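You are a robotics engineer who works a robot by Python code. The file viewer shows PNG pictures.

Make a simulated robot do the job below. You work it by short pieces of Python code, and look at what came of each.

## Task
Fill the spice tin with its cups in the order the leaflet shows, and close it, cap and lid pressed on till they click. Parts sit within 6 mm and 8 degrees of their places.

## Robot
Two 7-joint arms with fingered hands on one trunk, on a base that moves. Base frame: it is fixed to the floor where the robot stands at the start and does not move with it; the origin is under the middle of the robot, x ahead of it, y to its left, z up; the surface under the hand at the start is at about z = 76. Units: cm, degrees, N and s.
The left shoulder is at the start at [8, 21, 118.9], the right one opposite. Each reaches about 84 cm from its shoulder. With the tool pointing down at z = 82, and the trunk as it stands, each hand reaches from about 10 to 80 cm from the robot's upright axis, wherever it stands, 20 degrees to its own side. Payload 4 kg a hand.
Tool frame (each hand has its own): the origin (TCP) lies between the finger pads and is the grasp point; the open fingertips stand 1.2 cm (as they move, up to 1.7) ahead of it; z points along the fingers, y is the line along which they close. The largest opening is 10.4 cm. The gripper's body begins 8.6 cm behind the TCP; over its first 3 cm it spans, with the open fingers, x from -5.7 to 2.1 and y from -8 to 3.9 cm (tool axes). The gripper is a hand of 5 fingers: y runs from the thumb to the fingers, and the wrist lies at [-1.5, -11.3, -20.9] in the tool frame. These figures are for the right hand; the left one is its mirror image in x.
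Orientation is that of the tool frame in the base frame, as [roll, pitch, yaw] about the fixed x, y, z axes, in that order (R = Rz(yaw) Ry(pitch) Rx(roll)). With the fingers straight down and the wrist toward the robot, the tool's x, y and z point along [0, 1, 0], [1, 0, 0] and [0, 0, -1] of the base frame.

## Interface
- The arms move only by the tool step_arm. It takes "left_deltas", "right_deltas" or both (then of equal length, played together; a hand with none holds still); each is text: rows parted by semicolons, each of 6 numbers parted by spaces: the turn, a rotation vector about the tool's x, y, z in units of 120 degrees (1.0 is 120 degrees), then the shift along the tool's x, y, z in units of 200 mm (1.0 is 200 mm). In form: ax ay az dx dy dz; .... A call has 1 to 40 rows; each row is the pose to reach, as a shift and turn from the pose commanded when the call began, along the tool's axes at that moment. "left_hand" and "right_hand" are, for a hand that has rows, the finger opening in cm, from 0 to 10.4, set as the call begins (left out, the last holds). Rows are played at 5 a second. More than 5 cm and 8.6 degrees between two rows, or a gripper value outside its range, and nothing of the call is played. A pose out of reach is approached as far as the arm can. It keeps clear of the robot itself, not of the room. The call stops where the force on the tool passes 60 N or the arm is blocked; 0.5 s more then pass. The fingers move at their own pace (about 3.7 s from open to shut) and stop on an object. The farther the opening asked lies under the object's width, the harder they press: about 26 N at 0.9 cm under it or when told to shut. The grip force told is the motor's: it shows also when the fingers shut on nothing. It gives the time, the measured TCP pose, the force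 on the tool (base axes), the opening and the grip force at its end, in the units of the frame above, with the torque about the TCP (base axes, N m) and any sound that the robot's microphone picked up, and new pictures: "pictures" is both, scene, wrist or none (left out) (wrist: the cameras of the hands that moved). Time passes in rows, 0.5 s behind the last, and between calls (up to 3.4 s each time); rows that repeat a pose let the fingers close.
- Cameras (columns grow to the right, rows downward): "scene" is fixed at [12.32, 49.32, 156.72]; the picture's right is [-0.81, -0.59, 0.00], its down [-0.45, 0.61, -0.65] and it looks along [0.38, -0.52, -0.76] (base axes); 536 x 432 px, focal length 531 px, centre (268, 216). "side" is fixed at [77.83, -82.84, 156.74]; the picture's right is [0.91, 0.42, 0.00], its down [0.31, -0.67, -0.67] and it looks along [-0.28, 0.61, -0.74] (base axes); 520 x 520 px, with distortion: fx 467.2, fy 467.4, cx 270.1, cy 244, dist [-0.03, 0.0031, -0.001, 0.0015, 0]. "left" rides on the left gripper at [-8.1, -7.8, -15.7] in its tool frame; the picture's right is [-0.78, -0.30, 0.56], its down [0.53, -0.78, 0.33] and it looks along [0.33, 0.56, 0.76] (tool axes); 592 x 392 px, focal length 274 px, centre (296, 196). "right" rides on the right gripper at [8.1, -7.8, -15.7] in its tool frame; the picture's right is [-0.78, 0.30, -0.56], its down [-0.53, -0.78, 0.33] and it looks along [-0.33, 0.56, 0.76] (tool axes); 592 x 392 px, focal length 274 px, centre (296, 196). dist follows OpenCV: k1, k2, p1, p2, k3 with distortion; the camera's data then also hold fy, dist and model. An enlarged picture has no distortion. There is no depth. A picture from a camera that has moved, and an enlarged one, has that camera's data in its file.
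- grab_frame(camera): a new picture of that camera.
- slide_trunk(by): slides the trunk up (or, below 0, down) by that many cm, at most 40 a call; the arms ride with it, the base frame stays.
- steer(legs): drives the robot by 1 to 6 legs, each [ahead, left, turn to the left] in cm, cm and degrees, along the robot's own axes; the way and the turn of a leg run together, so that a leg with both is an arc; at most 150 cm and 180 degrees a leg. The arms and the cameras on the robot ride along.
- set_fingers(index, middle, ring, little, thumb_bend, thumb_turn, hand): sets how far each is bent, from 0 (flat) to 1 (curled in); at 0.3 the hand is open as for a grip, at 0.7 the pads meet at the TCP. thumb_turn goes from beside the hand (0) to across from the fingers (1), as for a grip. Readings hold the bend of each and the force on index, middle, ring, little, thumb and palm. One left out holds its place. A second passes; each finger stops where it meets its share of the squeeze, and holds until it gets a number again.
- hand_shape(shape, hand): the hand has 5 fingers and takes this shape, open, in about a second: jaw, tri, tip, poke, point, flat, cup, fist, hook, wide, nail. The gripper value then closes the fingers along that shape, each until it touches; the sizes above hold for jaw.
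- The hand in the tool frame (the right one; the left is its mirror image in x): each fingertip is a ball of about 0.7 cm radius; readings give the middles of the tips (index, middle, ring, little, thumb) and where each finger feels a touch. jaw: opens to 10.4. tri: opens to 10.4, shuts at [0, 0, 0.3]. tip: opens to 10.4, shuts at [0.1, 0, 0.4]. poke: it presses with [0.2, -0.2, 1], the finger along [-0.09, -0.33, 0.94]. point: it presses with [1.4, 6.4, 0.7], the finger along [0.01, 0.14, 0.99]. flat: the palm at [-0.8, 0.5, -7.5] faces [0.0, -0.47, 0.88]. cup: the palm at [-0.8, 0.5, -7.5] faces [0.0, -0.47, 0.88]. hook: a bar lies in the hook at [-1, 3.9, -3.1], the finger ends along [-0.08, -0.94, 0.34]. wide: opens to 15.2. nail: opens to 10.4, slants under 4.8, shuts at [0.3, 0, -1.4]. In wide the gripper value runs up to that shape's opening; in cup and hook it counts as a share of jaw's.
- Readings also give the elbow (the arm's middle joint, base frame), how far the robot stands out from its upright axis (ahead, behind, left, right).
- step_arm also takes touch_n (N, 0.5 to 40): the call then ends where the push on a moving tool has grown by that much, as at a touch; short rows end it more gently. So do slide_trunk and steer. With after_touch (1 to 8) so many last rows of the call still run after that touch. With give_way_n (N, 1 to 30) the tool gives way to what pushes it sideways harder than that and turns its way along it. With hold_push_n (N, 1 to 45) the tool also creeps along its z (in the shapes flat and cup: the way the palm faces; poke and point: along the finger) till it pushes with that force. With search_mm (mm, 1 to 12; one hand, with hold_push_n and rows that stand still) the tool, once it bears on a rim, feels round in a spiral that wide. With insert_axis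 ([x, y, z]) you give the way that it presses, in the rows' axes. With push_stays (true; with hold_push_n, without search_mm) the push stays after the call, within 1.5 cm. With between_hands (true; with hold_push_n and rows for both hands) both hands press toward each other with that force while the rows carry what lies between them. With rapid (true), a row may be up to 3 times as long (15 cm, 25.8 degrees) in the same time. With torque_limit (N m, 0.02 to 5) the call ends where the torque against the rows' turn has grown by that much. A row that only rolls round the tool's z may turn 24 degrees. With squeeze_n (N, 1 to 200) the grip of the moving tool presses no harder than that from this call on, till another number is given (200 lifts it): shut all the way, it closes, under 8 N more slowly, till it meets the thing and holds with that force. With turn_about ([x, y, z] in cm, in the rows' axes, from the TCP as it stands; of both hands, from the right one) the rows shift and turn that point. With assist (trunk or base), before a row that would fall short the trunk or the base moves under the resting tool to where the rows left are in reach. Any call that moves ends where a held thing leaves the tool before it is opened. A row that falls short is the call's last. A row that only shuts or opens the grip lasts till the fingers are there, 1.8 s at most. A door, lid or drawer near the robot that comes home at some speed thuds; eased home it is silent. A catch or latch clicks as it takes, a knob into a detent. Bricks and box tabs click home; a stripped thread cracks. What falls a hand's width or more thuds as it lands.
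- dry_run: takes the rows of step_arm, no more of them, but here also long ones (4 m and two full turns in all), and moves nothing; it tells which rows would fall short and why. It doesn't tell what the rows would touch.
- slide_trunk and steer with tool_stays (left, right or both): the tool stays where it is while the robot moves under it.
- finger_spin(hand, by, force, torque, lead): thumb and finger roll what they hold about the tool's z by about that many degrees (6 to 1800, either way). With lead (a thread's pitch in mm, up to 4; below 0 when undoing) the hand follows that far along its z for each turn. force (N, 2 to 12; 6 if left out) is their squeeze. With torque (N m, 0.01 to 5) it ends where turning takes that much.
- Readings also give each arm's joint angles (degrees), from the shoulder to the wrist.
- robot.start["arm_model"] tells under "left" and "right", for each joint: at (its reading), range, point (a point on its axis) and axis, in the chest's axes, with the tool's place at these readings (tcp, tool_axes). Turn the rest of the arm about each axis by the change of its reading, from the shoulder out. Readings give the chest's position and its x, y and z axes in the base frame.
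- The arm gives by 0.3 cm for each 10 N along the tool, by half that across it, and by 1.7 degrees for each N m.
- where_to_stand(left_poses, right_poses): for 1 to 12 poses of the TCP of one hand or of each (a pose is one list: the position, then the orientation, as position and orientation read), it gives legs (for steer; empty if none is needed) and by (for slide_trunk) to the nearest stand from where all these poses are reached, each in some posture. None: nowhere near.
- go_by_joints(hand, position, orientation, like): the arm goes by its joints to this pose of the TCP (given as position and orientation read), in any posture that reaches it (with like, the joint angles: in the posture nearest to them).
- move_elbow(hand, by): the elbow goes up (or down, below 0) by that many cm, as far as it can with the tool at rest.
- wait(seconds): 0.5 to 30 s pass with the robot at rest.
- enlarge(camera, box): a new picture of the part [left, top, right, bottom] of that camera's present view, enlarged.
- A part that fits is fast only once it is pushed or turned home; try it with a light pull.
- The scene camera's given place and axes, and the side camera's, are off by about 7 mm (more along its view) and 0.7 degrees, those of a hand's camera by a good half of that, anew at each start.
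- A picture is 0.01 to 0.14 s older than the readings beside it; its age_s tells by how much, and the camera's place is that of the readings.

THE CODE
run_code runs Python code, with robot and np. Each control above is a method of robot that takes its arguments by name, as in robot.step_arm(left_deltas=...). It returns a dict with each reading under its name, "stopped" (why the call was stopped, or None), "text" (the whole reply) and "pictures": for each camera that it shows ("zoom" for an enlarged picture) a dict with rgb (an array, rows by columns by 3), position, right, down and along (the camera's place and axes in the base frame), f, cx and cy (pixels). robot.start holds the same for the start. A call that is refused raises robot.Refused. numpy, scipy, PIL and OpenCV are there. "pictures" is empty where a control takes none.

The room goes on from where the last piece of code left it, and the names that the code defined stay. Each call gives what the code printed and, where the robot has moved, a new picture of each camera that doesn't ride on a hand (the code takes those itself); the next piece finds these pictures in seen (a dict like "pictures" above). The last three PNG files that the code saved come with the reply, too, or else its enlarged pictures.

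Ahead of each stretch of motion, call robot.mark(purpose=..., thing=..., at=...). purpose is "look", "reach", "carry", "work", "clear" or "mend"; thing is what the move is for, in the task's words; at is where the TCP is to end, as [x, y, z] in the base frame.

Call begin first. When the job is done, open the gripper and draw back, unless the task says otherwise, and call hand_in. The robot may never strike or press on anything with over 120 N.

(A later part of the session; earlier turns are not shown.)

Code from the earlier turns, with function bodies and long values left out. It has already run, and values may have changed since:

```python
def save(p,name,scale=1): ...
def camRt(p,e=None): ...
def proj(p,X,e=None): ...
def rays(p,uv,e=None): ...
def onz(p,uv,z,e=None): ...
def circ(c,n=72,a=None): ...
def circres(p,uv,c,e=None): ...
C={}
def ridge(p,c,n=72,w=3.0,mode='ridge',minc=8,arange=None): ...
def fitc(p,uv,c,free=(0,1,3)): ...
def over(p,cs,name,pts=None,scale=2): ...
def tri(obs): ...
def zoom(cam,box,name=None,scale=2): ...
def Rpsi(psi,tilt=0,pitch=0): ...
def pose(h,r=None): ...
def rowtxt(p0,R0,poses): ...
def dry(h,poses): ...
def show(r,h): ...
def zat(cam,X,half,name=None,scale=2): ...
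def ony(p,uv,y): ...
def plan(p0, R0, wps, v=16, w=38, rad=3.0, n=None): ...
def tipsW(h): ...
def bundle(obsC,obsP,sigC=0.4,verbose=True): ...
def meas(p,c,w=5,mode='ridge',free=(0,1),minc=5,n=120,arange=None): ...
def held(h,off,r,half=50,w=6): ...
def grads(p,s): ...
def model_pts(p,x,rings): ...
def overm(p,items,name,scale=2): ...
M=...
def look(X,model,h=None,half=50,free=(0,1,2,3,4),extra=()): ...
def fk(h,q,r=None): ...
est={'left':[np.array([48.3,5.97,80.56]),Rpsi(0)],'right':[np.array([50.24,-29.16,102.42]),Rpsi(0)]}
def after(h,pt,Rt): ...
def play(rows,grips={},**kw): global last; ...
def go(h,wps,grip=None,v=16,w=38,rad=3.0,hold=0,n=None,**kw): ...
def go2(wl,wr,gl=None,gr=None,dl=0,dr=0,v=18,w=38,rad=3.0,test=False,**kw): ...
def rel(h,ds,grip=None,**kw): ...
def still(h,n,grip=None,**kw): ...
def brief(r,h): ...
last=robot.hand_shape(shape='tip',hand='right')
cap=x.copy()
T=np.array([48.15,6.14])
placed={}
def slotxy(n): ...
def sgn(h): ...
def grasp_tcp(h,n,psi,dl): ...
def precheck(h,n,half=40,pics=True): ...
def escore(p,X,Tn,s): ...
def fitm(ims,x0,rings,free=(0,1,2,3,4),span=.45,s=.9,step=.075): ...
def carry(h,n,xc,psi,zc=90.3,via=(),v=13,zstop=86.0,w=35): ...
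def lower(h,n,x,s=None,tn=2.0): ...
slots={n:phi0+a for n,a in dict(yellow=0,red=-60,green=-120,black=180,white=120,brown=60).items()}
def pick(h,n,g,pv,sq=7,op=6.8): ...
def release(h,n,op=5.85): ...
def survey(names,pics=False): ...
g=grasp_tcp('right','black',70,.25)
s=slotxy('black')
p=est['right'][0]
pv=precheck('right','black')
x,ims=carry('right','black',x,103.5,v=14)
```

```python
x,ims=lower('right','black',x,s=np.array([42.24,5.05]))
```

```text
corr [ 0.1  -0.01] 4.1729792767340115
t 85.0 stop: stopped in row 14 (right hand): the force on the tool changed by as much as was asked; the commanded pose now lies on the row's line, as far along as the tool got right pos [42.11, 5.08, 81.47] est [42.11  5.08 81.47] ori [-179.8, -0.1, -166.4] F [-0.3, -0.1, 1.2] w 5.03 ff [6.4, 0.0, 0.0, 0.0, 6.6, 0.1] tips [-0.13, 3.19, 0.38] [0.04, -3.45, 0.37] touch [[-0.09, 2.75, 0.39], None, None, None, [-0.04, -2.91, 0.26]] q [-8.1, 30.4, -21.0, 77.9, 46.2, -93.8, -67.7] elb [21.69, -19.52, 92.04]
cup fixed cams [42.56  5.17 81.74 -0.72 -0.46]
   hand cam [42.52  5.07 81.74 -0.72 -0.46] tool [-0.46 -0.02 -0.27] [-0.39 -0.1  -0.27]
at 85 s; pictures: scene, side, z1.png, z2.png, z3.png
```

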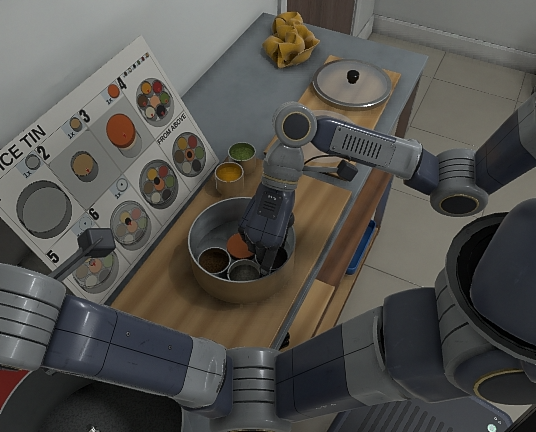

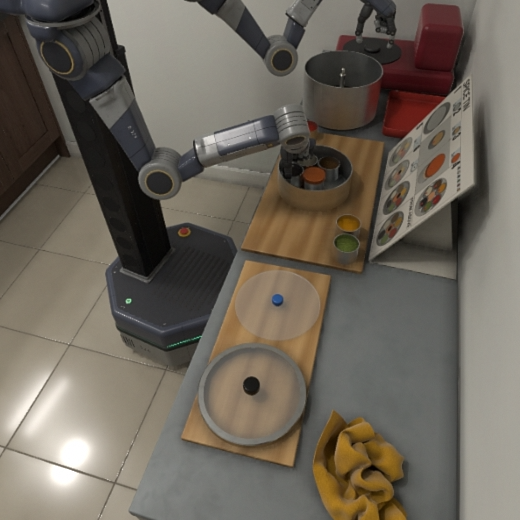

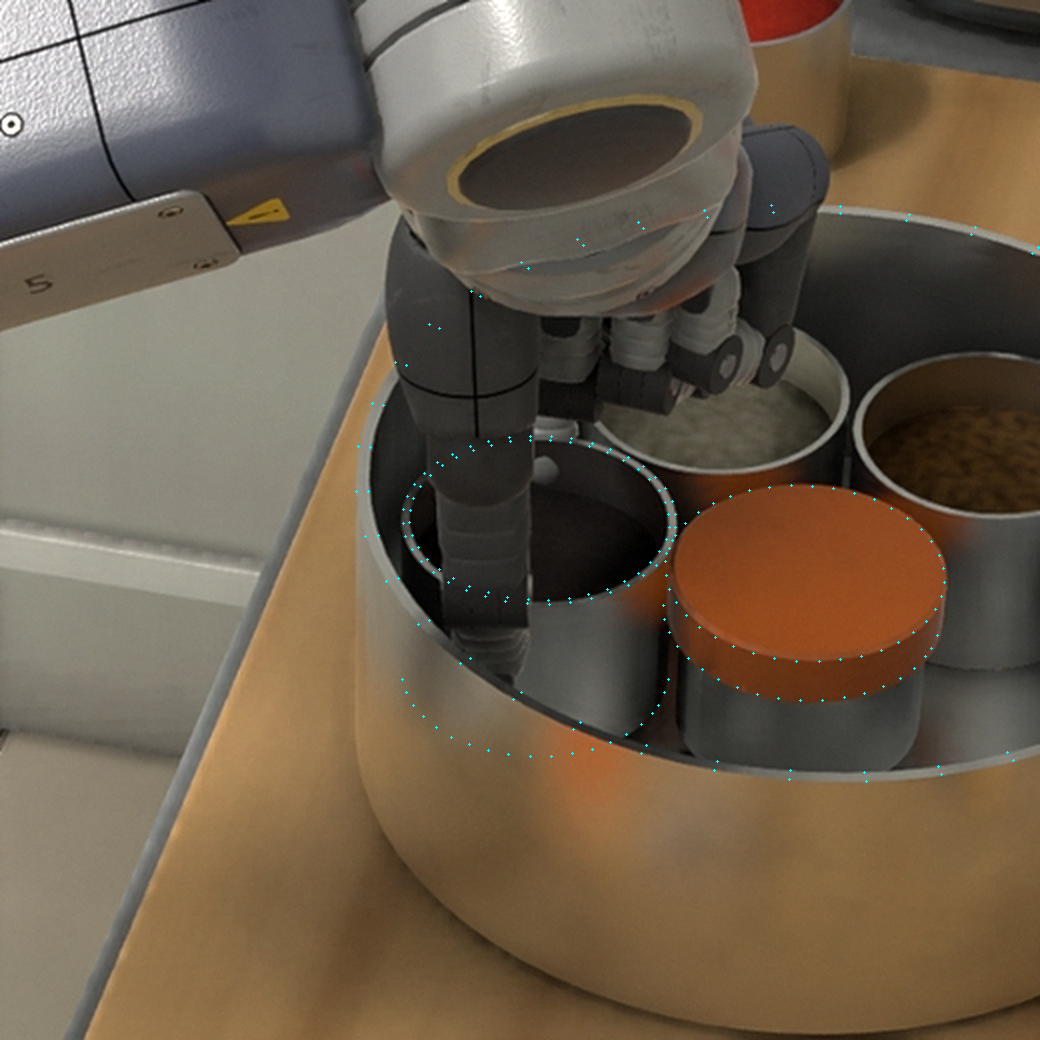

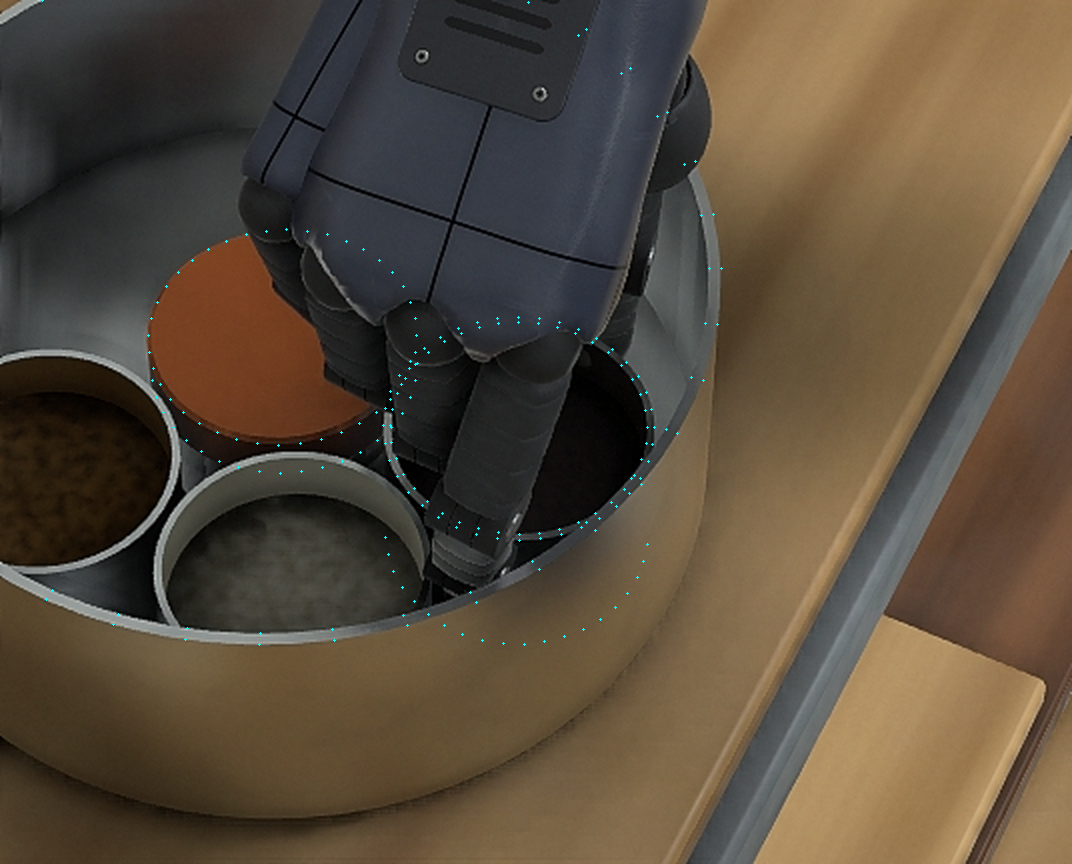

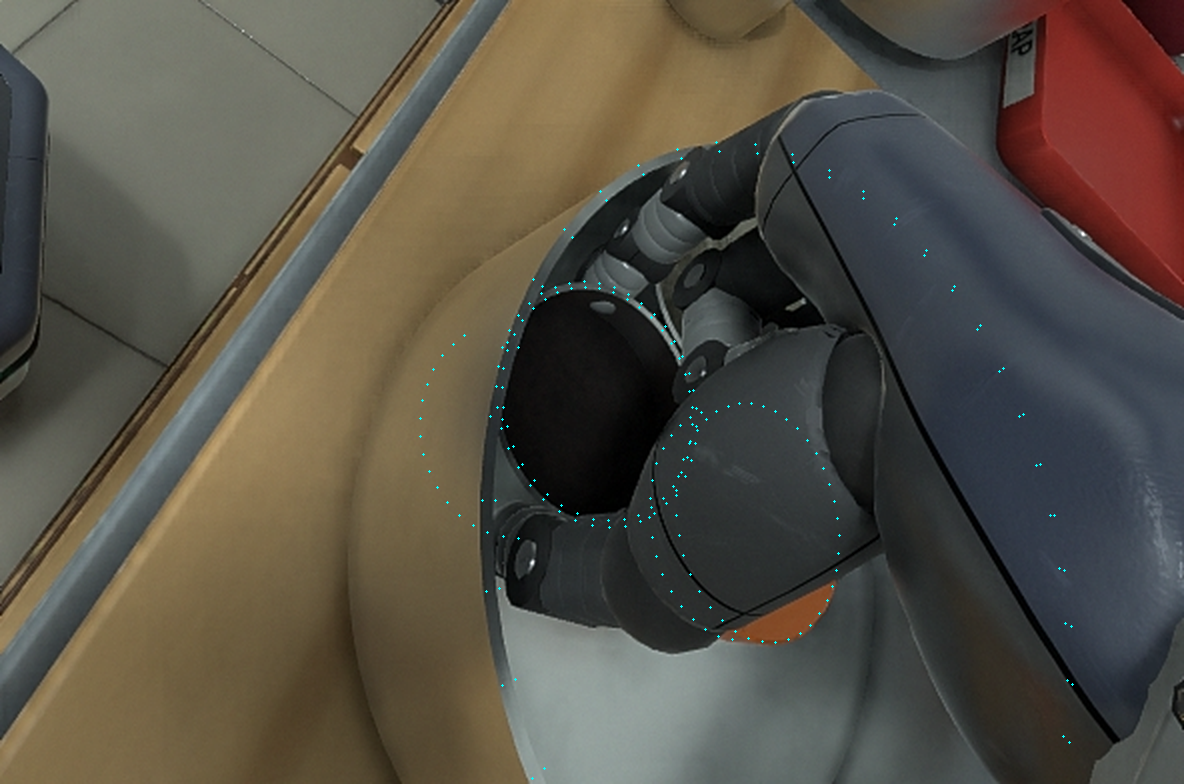

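```python
rel('right',[(-.12,-.05,.03),(-.25,-.1,.02),(-.25,-.1,0)])
x,ims=look(np.r_[42.3,5.07,81.73],'cup',None,half=42,extra=[(C['tin'][:3],M['tin']),(cap,M['cap'])])
placed['black']=x
p=est['right'][0]
g=grasp_tcp('left','green',-20,.4)
print(g)
wr=[([p[0],p[1],88],Rpsi(103.5)),([47,-20,94],Rpsi(55)),([50,-42,96],Rpsi(10))]
wl=[([53,20,99],Rpsi(-5)),([g[0]-.5,g[1]+.5,89],Rpsi(-20)),(g+[0,0,2.5],Rpsi(-20))]
a,b=go2(wl,wr,dl=7,test=True,rad=2.2)
```

```text
t 85.7 stop: None right pos [41.99, 4.89, 81.22] est [41.91  4.94 81.37] ori [-179.8, -0.1, -166.4] F [-0.6, 0.2, -1.3] w 5.04 ff [6.5, 0.1, 0.1, 0.0, 6.4, 0.0] tips [-0.13, 3.19, 0.38] [0.04, -3.45, 0.37] touch [[-0.1, 2.69, 0.37], None, None, None, [-0.06, -2.88, 0.29]] q [-7.9, 30.0, -21.0, 78.5, 46.1, -94.1, -67.6] elb [21.5, -19.9, 91.99]
cup fixed cams [42.37  5.03 81.74 -0.58 -0.45]
[ 63.14 -13.4   80.92]
28 every row is in reach
left fingertips at the last pose, as now bent (base frame): [[67.2, -15.0, 83.3], [63.2, -12.6, 88.4], [63.5, -10.9, 89.3], [63.7, -9.9, 89.9], [59.2, -12.1, 83.4]]
right fingertips at the last pose, as now bent (base frame): [[53.1, -41.5, 95.5], [49.9, -42.9, 101.8], [50.0, -44.5, 102.4], [50.1, -45.7, 102.9], [46.6, -42.6, 95.6]]
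at 86 s; pictures: scene, side, z1.png, z2.png
```

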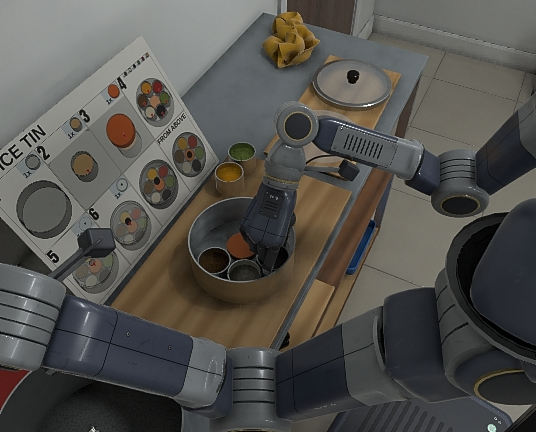

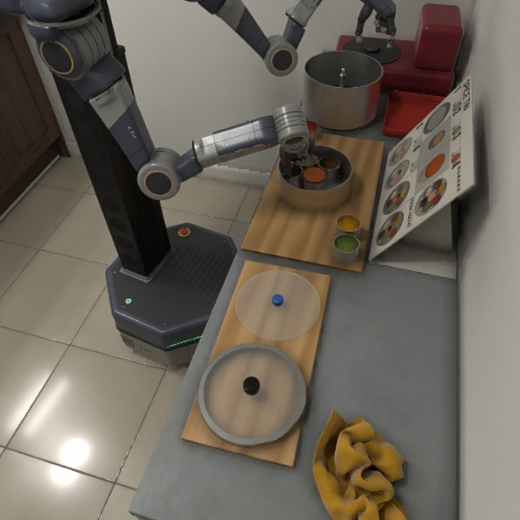

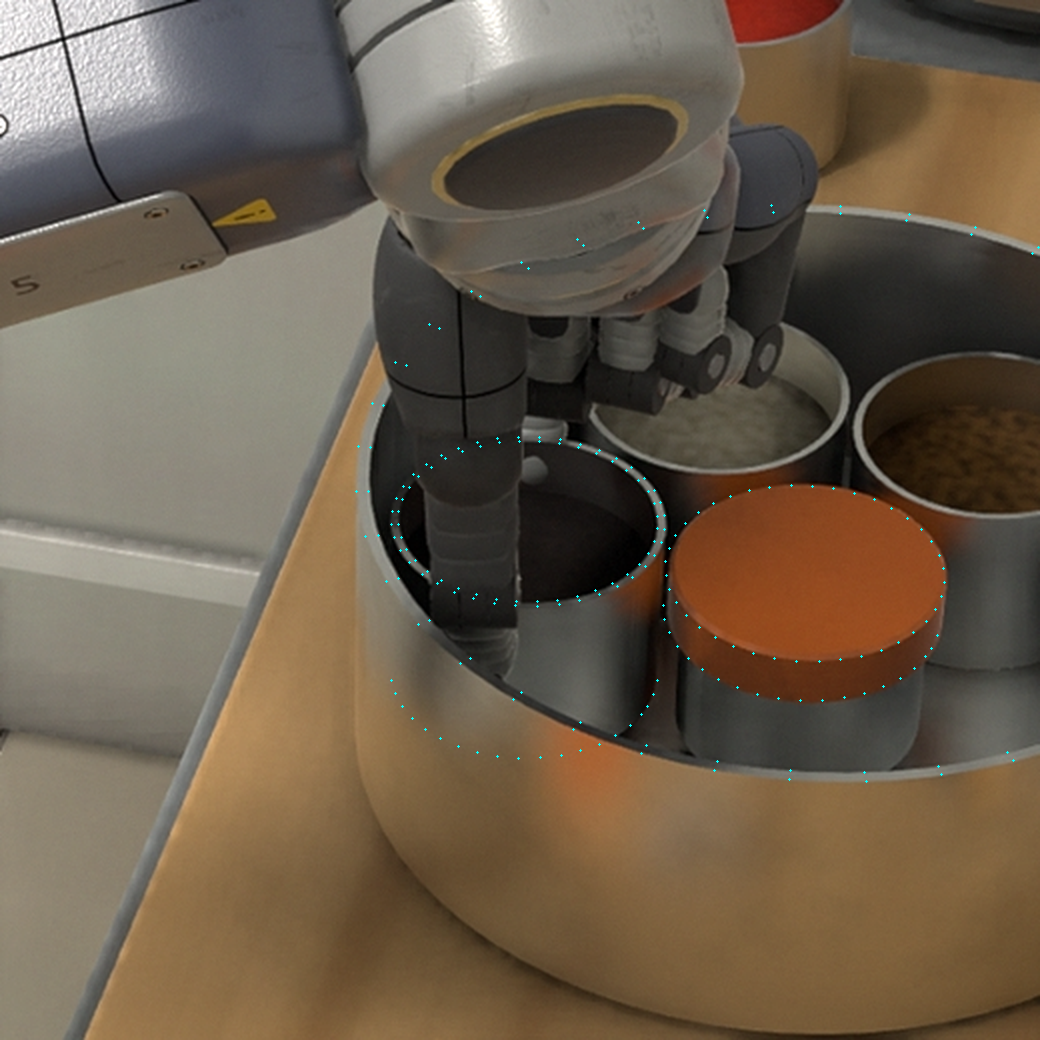

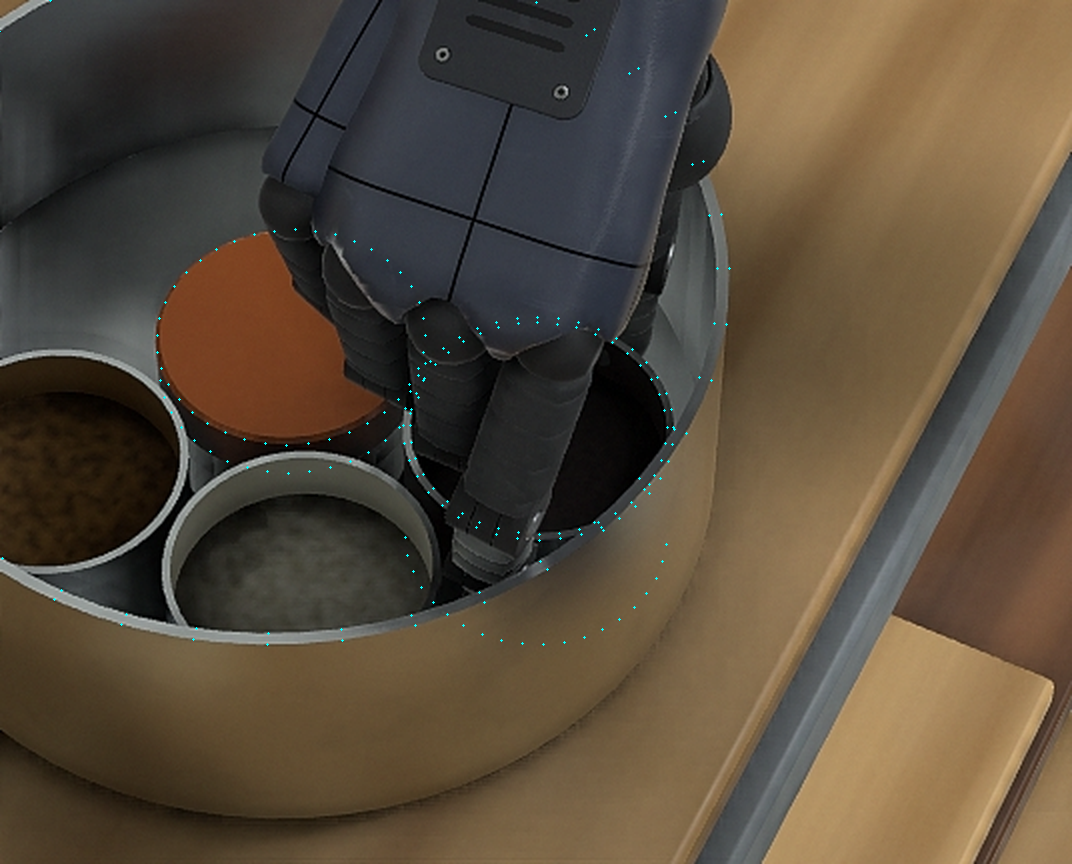

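```python
release('right','black',5.8)
p=est['right'][0]
g=grasp_tcp('left','green',-20,.3)
wr=[([p[0],p[1],84.5],Rpsi(103.5)),([p[0],p[1],89],Rpsi(103.5)),([47,-18,93],Rpsi(55)),([52,-38,92],Rpsi(10))]
wl=[([53,20,99],Rpsi(-5)),([g[0]-.5,g[1]+.5,89],Rpsi(-20)),(g+[0,0,2.5],Rpsi(-20))]
robot.mark(purpose='reach',thing='green cup',at=list(g))
go2(wl,wr,dl=7,rad=2.2,v=16)
pv=precheck('left','green')
survey(['brown','white','black'])
```

```text
t 87.0 stop: None right pos [42.02, 4.9, 81.24] est [41.96  4.93 81.32] ori [-179.8, -0.1, -166.4] F [0.02, 0.21, -0.33] w 5.87 ff [0.0, 0.0, 0.0, 0.0, 0.0, 0.0] tips [-0.06, 3.61, 0.39] [0.04, -3.67, 0.3] touch None q [-7.9, 30.1, -21.0, 78.5, 46.1, -94.1, -67.6] elb [21.5, -19.9, 91.99]
t 94.1 stop: None left pos [63.28, -13.47, 83.48] est [ 63.22 -13.37  83.45] ori [179.8, 0.2, 70.3] F [-0.5, -0.8, 0.6] w 7.03 ff [0.0, 0.0, 0.0, 0.1, 0.0, 0.1] tips [-0.02, 4.24, 0.38] [-0.06, -4.32, 0.34] touch None q [-28.6, 56.0, -12.7, 38.6, -1.0, -58.3, 19.8] elb [29.32, 9.97, 100.61]
t 94.1 stop: None right pos [51.83, -37.94, 91.98] est [ 51.93 -37.98  91.99] ori [179.9, -0.4, 100.4] F [-0.3, 0.1, -0.2] w 5.87 ff [0.1, 0.1, 0.0, 0.1, 0.0, 0.0] tips [-0.06, 3.61, 0.39] [0.04, -3.67, 0.3] touch None q [28.9, 35.5, 4.3, 91.6, 22.3, -97.9, -34.3] elb [22.03, -28.6, 93.36]
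hand by cam [ 63.31 -13.67  83.48] read [ 63.28 -13.47  83.48] est [ 63.22 -13.37  83.45]
brown [50.02 11.66] err [-0.12 -0.1 ] r 5.83 phi 0.8
white [44.24 10.68] err [-0.03  0.  ] r 5.99 phi 0.2
black [42.38  5.01] err [ 0.1  -0.05] r 5.88 phi 0.6
cap [48.13  6.11 81.59  0.    0.  ] tin [48.18  6.14 83.91  0.    0.  ]
at 94 s; pictures: scene, side, z1.png, z2.png, z3.png
```

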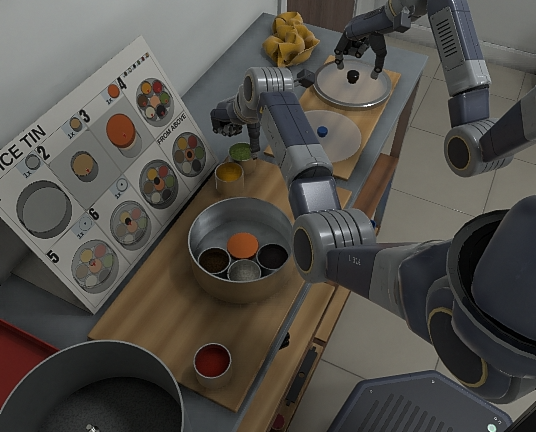

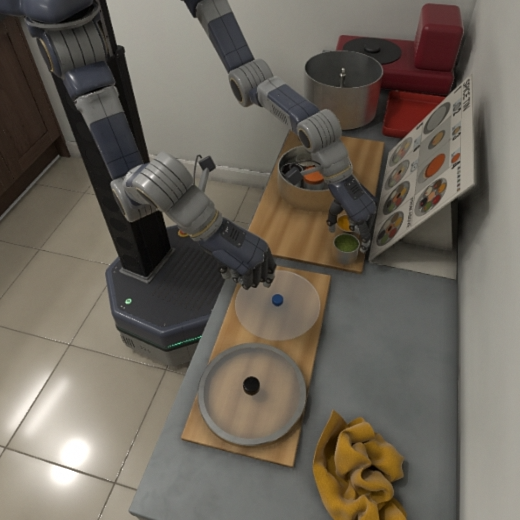

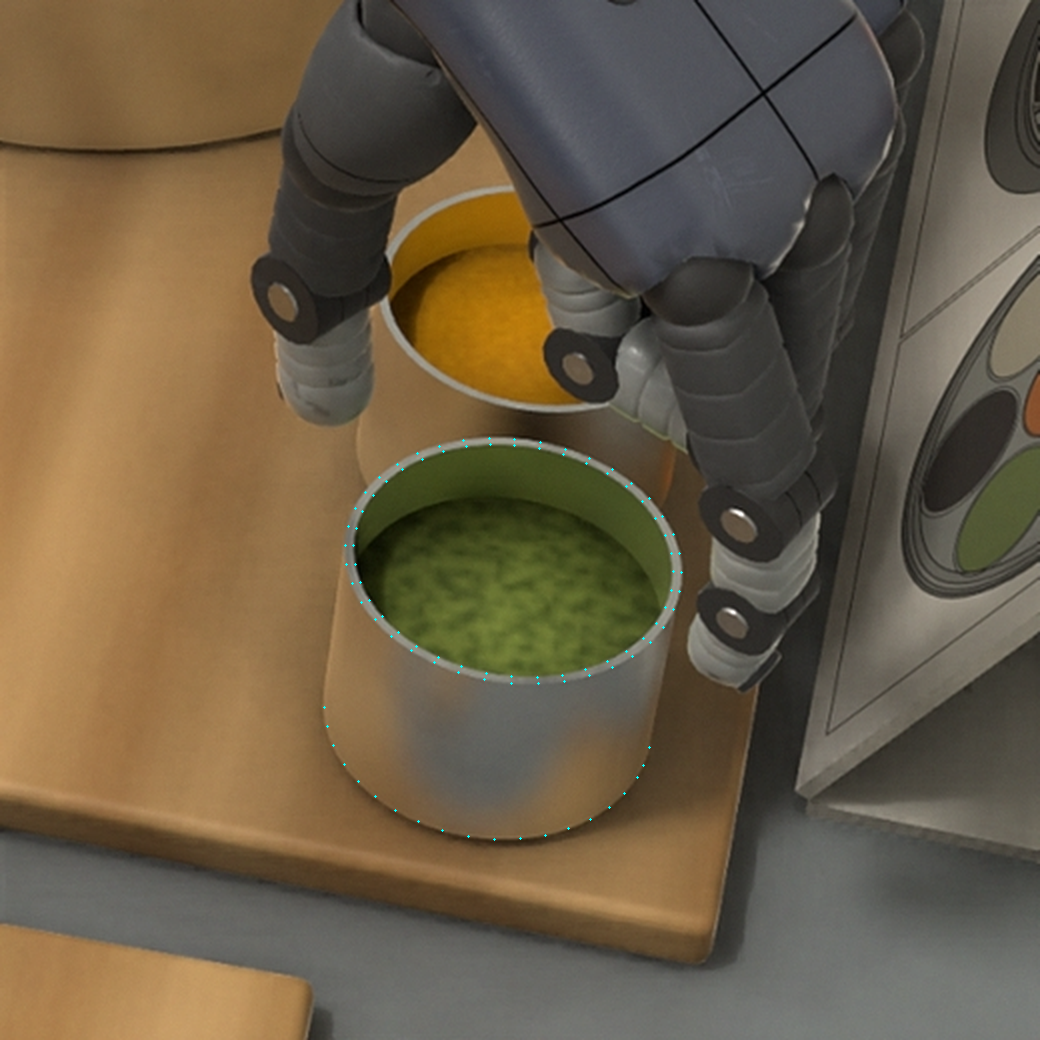

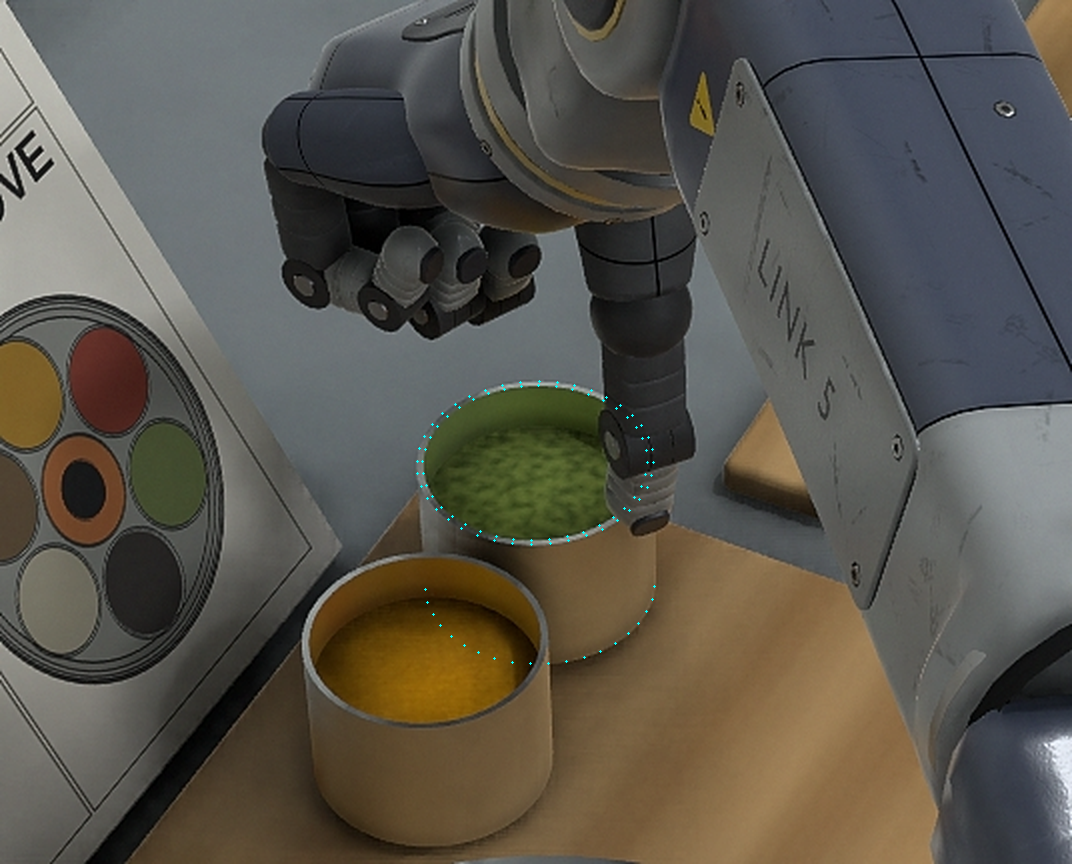

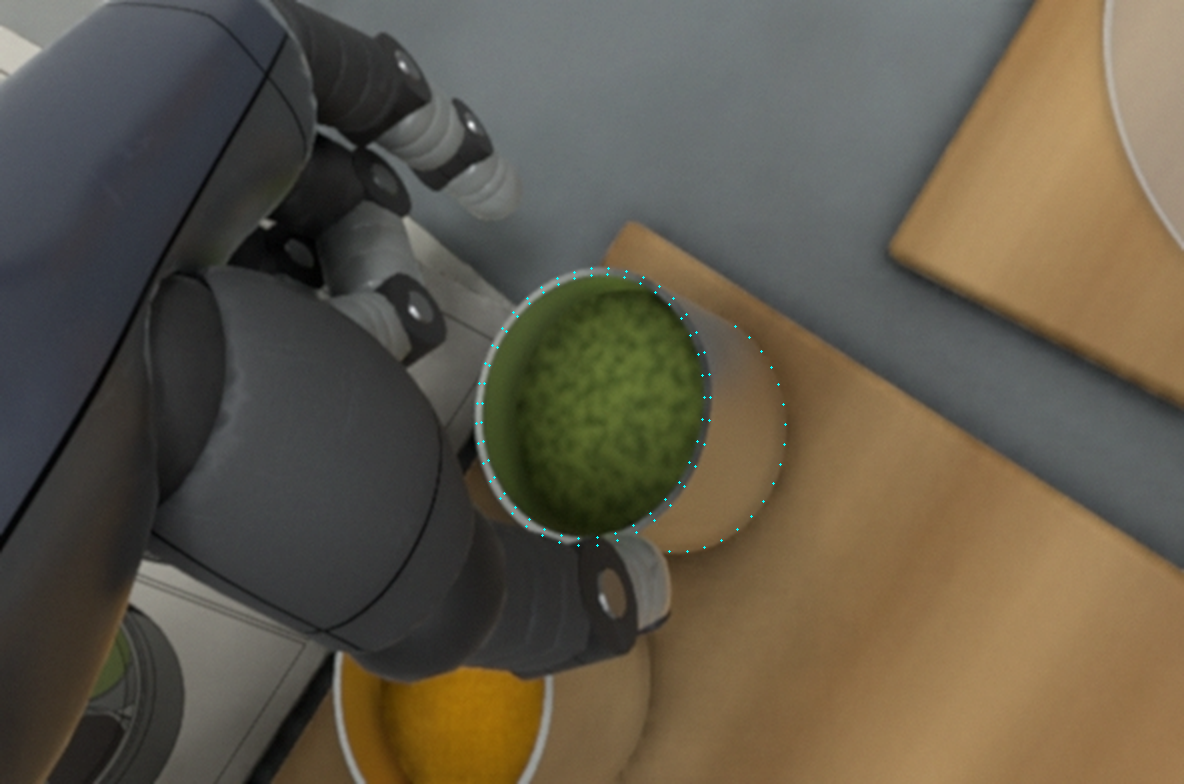

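```python
cap[:2]=[48.13,6.11];RR=5.95
x,ims=pick('left','green',g,pv+[.02,.06,0],op=None)
assert min(last['left_finger forces'][0],last['left_finger forces'][4])>4 and np.linalg.norm(x[:2]-C['green'][:2])<.4
x,ims=carry('left','green',x,-15.5,v=14)
```

```text
t 95.7 stop: None left pos [63.05, -13.3, 81.13] est [ 63.12 -13.3   81.01] ori [179.8, 0.2, 70.3] F [0.6, 0.8, 0.8] w 7.03 ff [0.1, 0.1, 0.0, 0.1, 0.0, 0.0] tips [-0.02, 4.24, 0.38] [-0.06, -4.32, 0.34] touch None q [-28.6, 54.7, -12.8, 36.5, -1.4, -54.9, 20.2] elb [28.78, 10.58, 99.97]
t 97.4 stop: None left pos [63.04, -13.27, 81.13] est [ 63.09 -13.29  81.06] ori [179.8, 0.2, 70.3] F [-0.04, -0.05, 0.22] w 5.02 ff [6.5, 0.1, 0.0, 0.0, 6.6, 0.0] tips [0.0, 3.07, 0.4] [0.0, -3.5, 0.32] touch [[0.1, 2.61, 0.33], None, None, None, [0.09, -3.02, 0.29]] q [-28.5, 54.6, -12.8, 36.6, -1.4, -54.9, 20.2] elb [28.78, 10.58, 99.97]
cup fixed cams [ 63.09 -12.95  81.32   0.     0.  ]
   hand cam [ 63.24 -12.89  81.32   0.     0.  ] tool [ 0.32 -0.06 -0.19] [ 0.42  0.06 -0.19]
t 100.8 stop: None left pos [46.17, 0.12, 85.72] est [46.18  0.16 85.73] ori [-179.9, 0.1, 74.2] F [0.1, -0.5, -0.6] w 5.02 ff [6.4, 0.0, 0.1, 0.0, 6.6, 0.0] tips [0.0, 3.07, 0.4] [0.0, -3.5, 0.32] touch [[0.13, 2.65, 0.38], None, None, None, [0.1, -2.95, 0.31]] q [-19.4, 17.7, -13.1, 103.1, -6.4, -84.8, 16.0] elb [15.0, 18.85, 89.86]
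cup fixed cams [46.18  0.51 85.81 -0.38  0.73]
   hand cam [46.24  0.56 85.81 -0.38  0.73] tool [ 0.38 -0.1  -0.09] [ 0.44 -0.05 -0.09]
slot [46.16  0.53] off [ 0.32 -0.11 -0.27]
at 101 s; pictures: scene, side, z1.png, z2.png, z3.png
```

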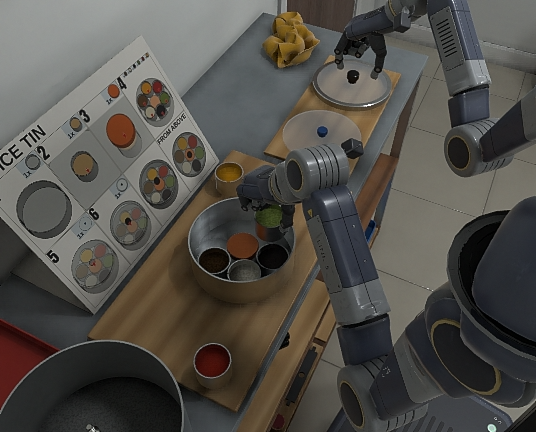

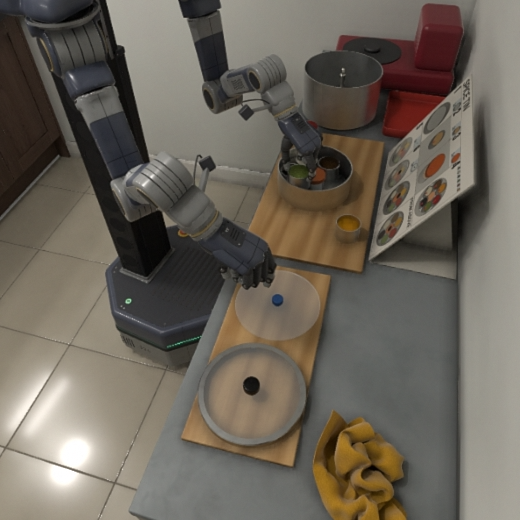

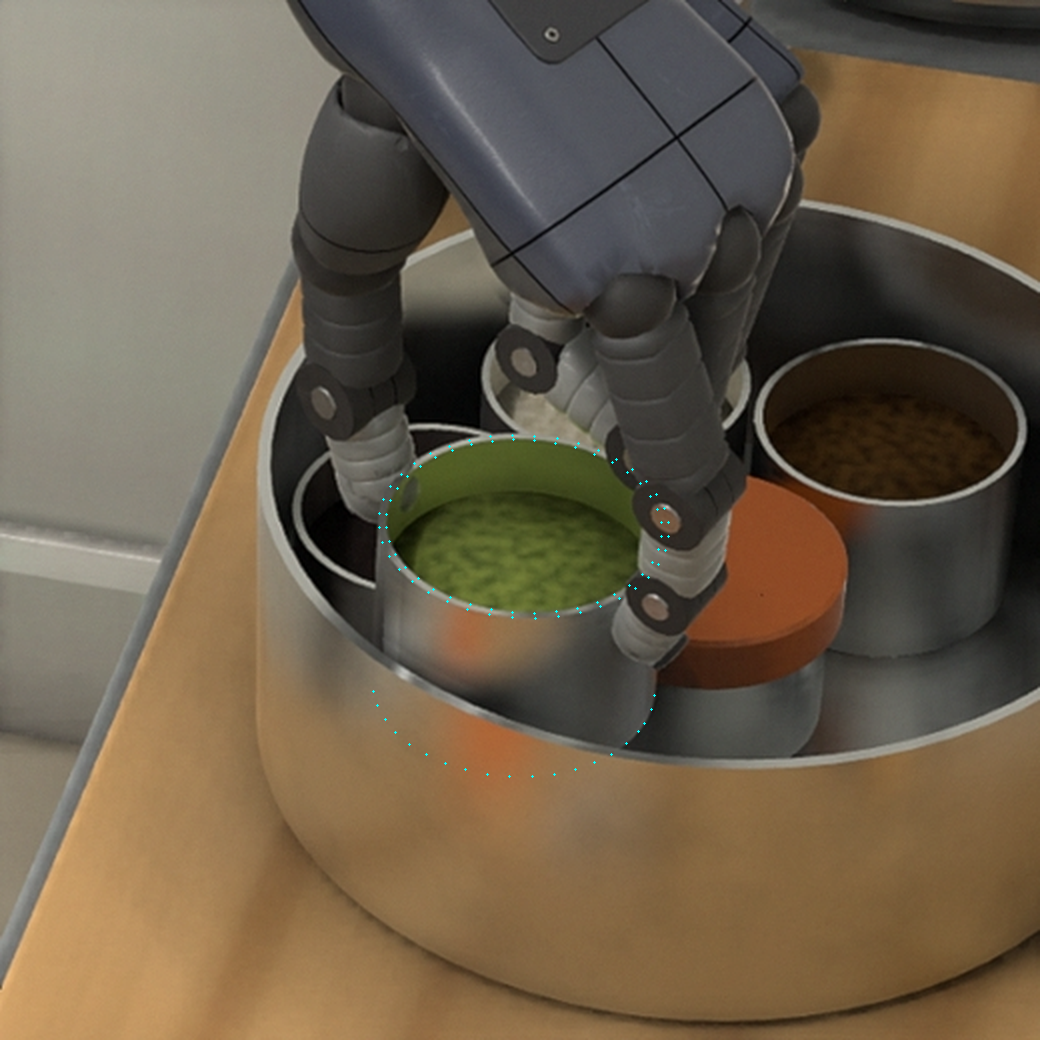

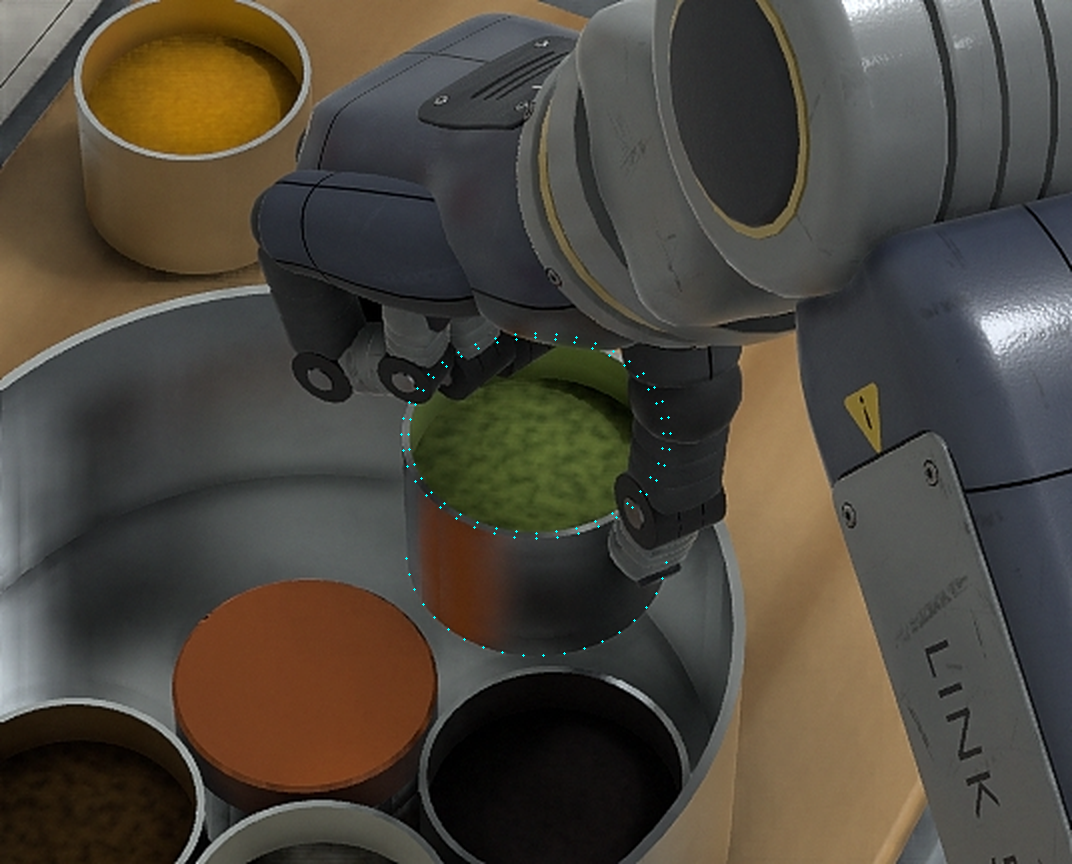

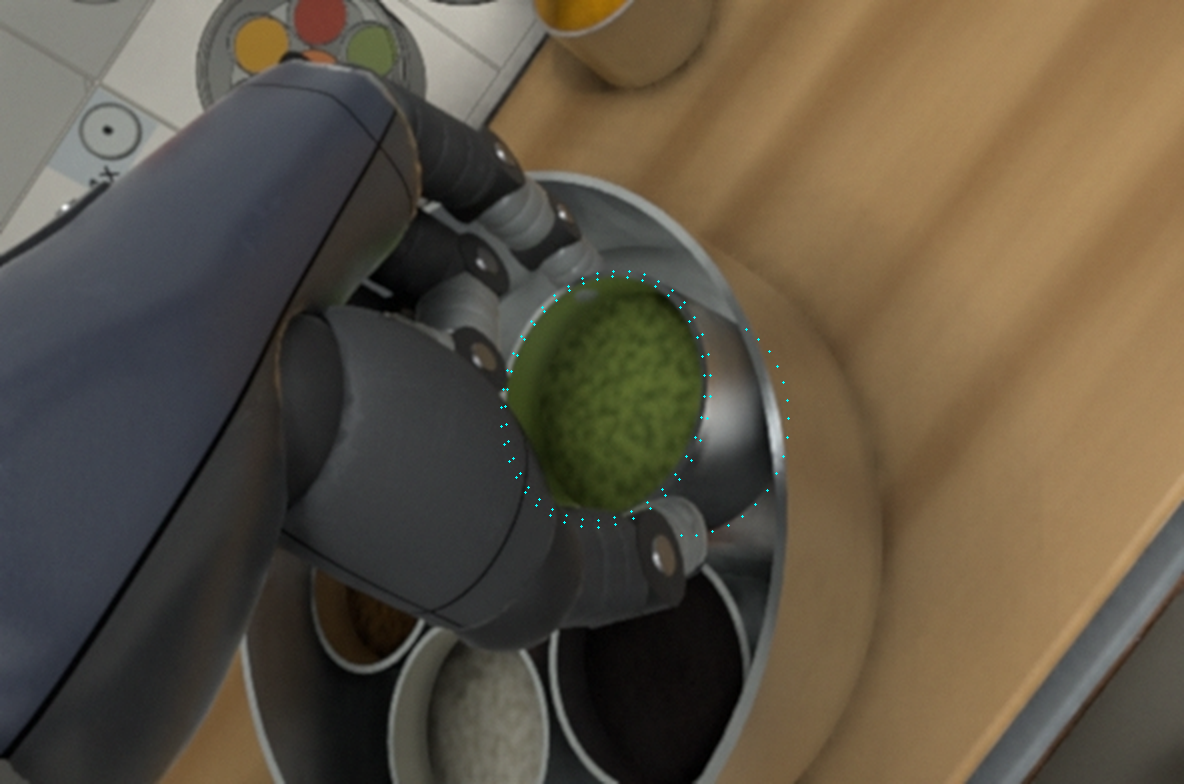

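```python
x,ims=lower('left','green',x,s=np.array([46.2,.5]))
placed['green']=x
```

```text
corr [0.06 0.01] 4.086236820742641
t 104.4 stop: stopped in row 14 (left hand): the force on the tool changed by as much as was asked; the commanded pose now lies on the row's line, as far along as the tool got left pos [46.38, 0.23, 81.5] est [46.38  0.23 81.5 ] ori [-180.0, 0.1, 74.2] F [0.1, 0.2, -0.2] w 4.98 ff [6.6, 0.1, 0.0, 0.0, 6.6, 0.1] tips [0.0, 3.07, 0.4] [0.0, -3.5, 0.32] touch [[0.1, 2.56, 0.46], None, None, None, [0.13, -3.01, 0.33]] q [-19.0, 13.5, -13.2, 99.1, -7.2, -76.6, 16.5] elb [12.81, 19.84, 89.15]
cup fixed cams [46.23  0.55 81.77 -0.4  -0.64]
   hand cam [46.33  0.63 81.77 -0.4  -0.64] tool [ 0.27 -0.23 -0.27] [ 0.37 -0.15 -0.27]
at 104 s; pictures: scene, side, z1.png, z2.png, z3.png
```

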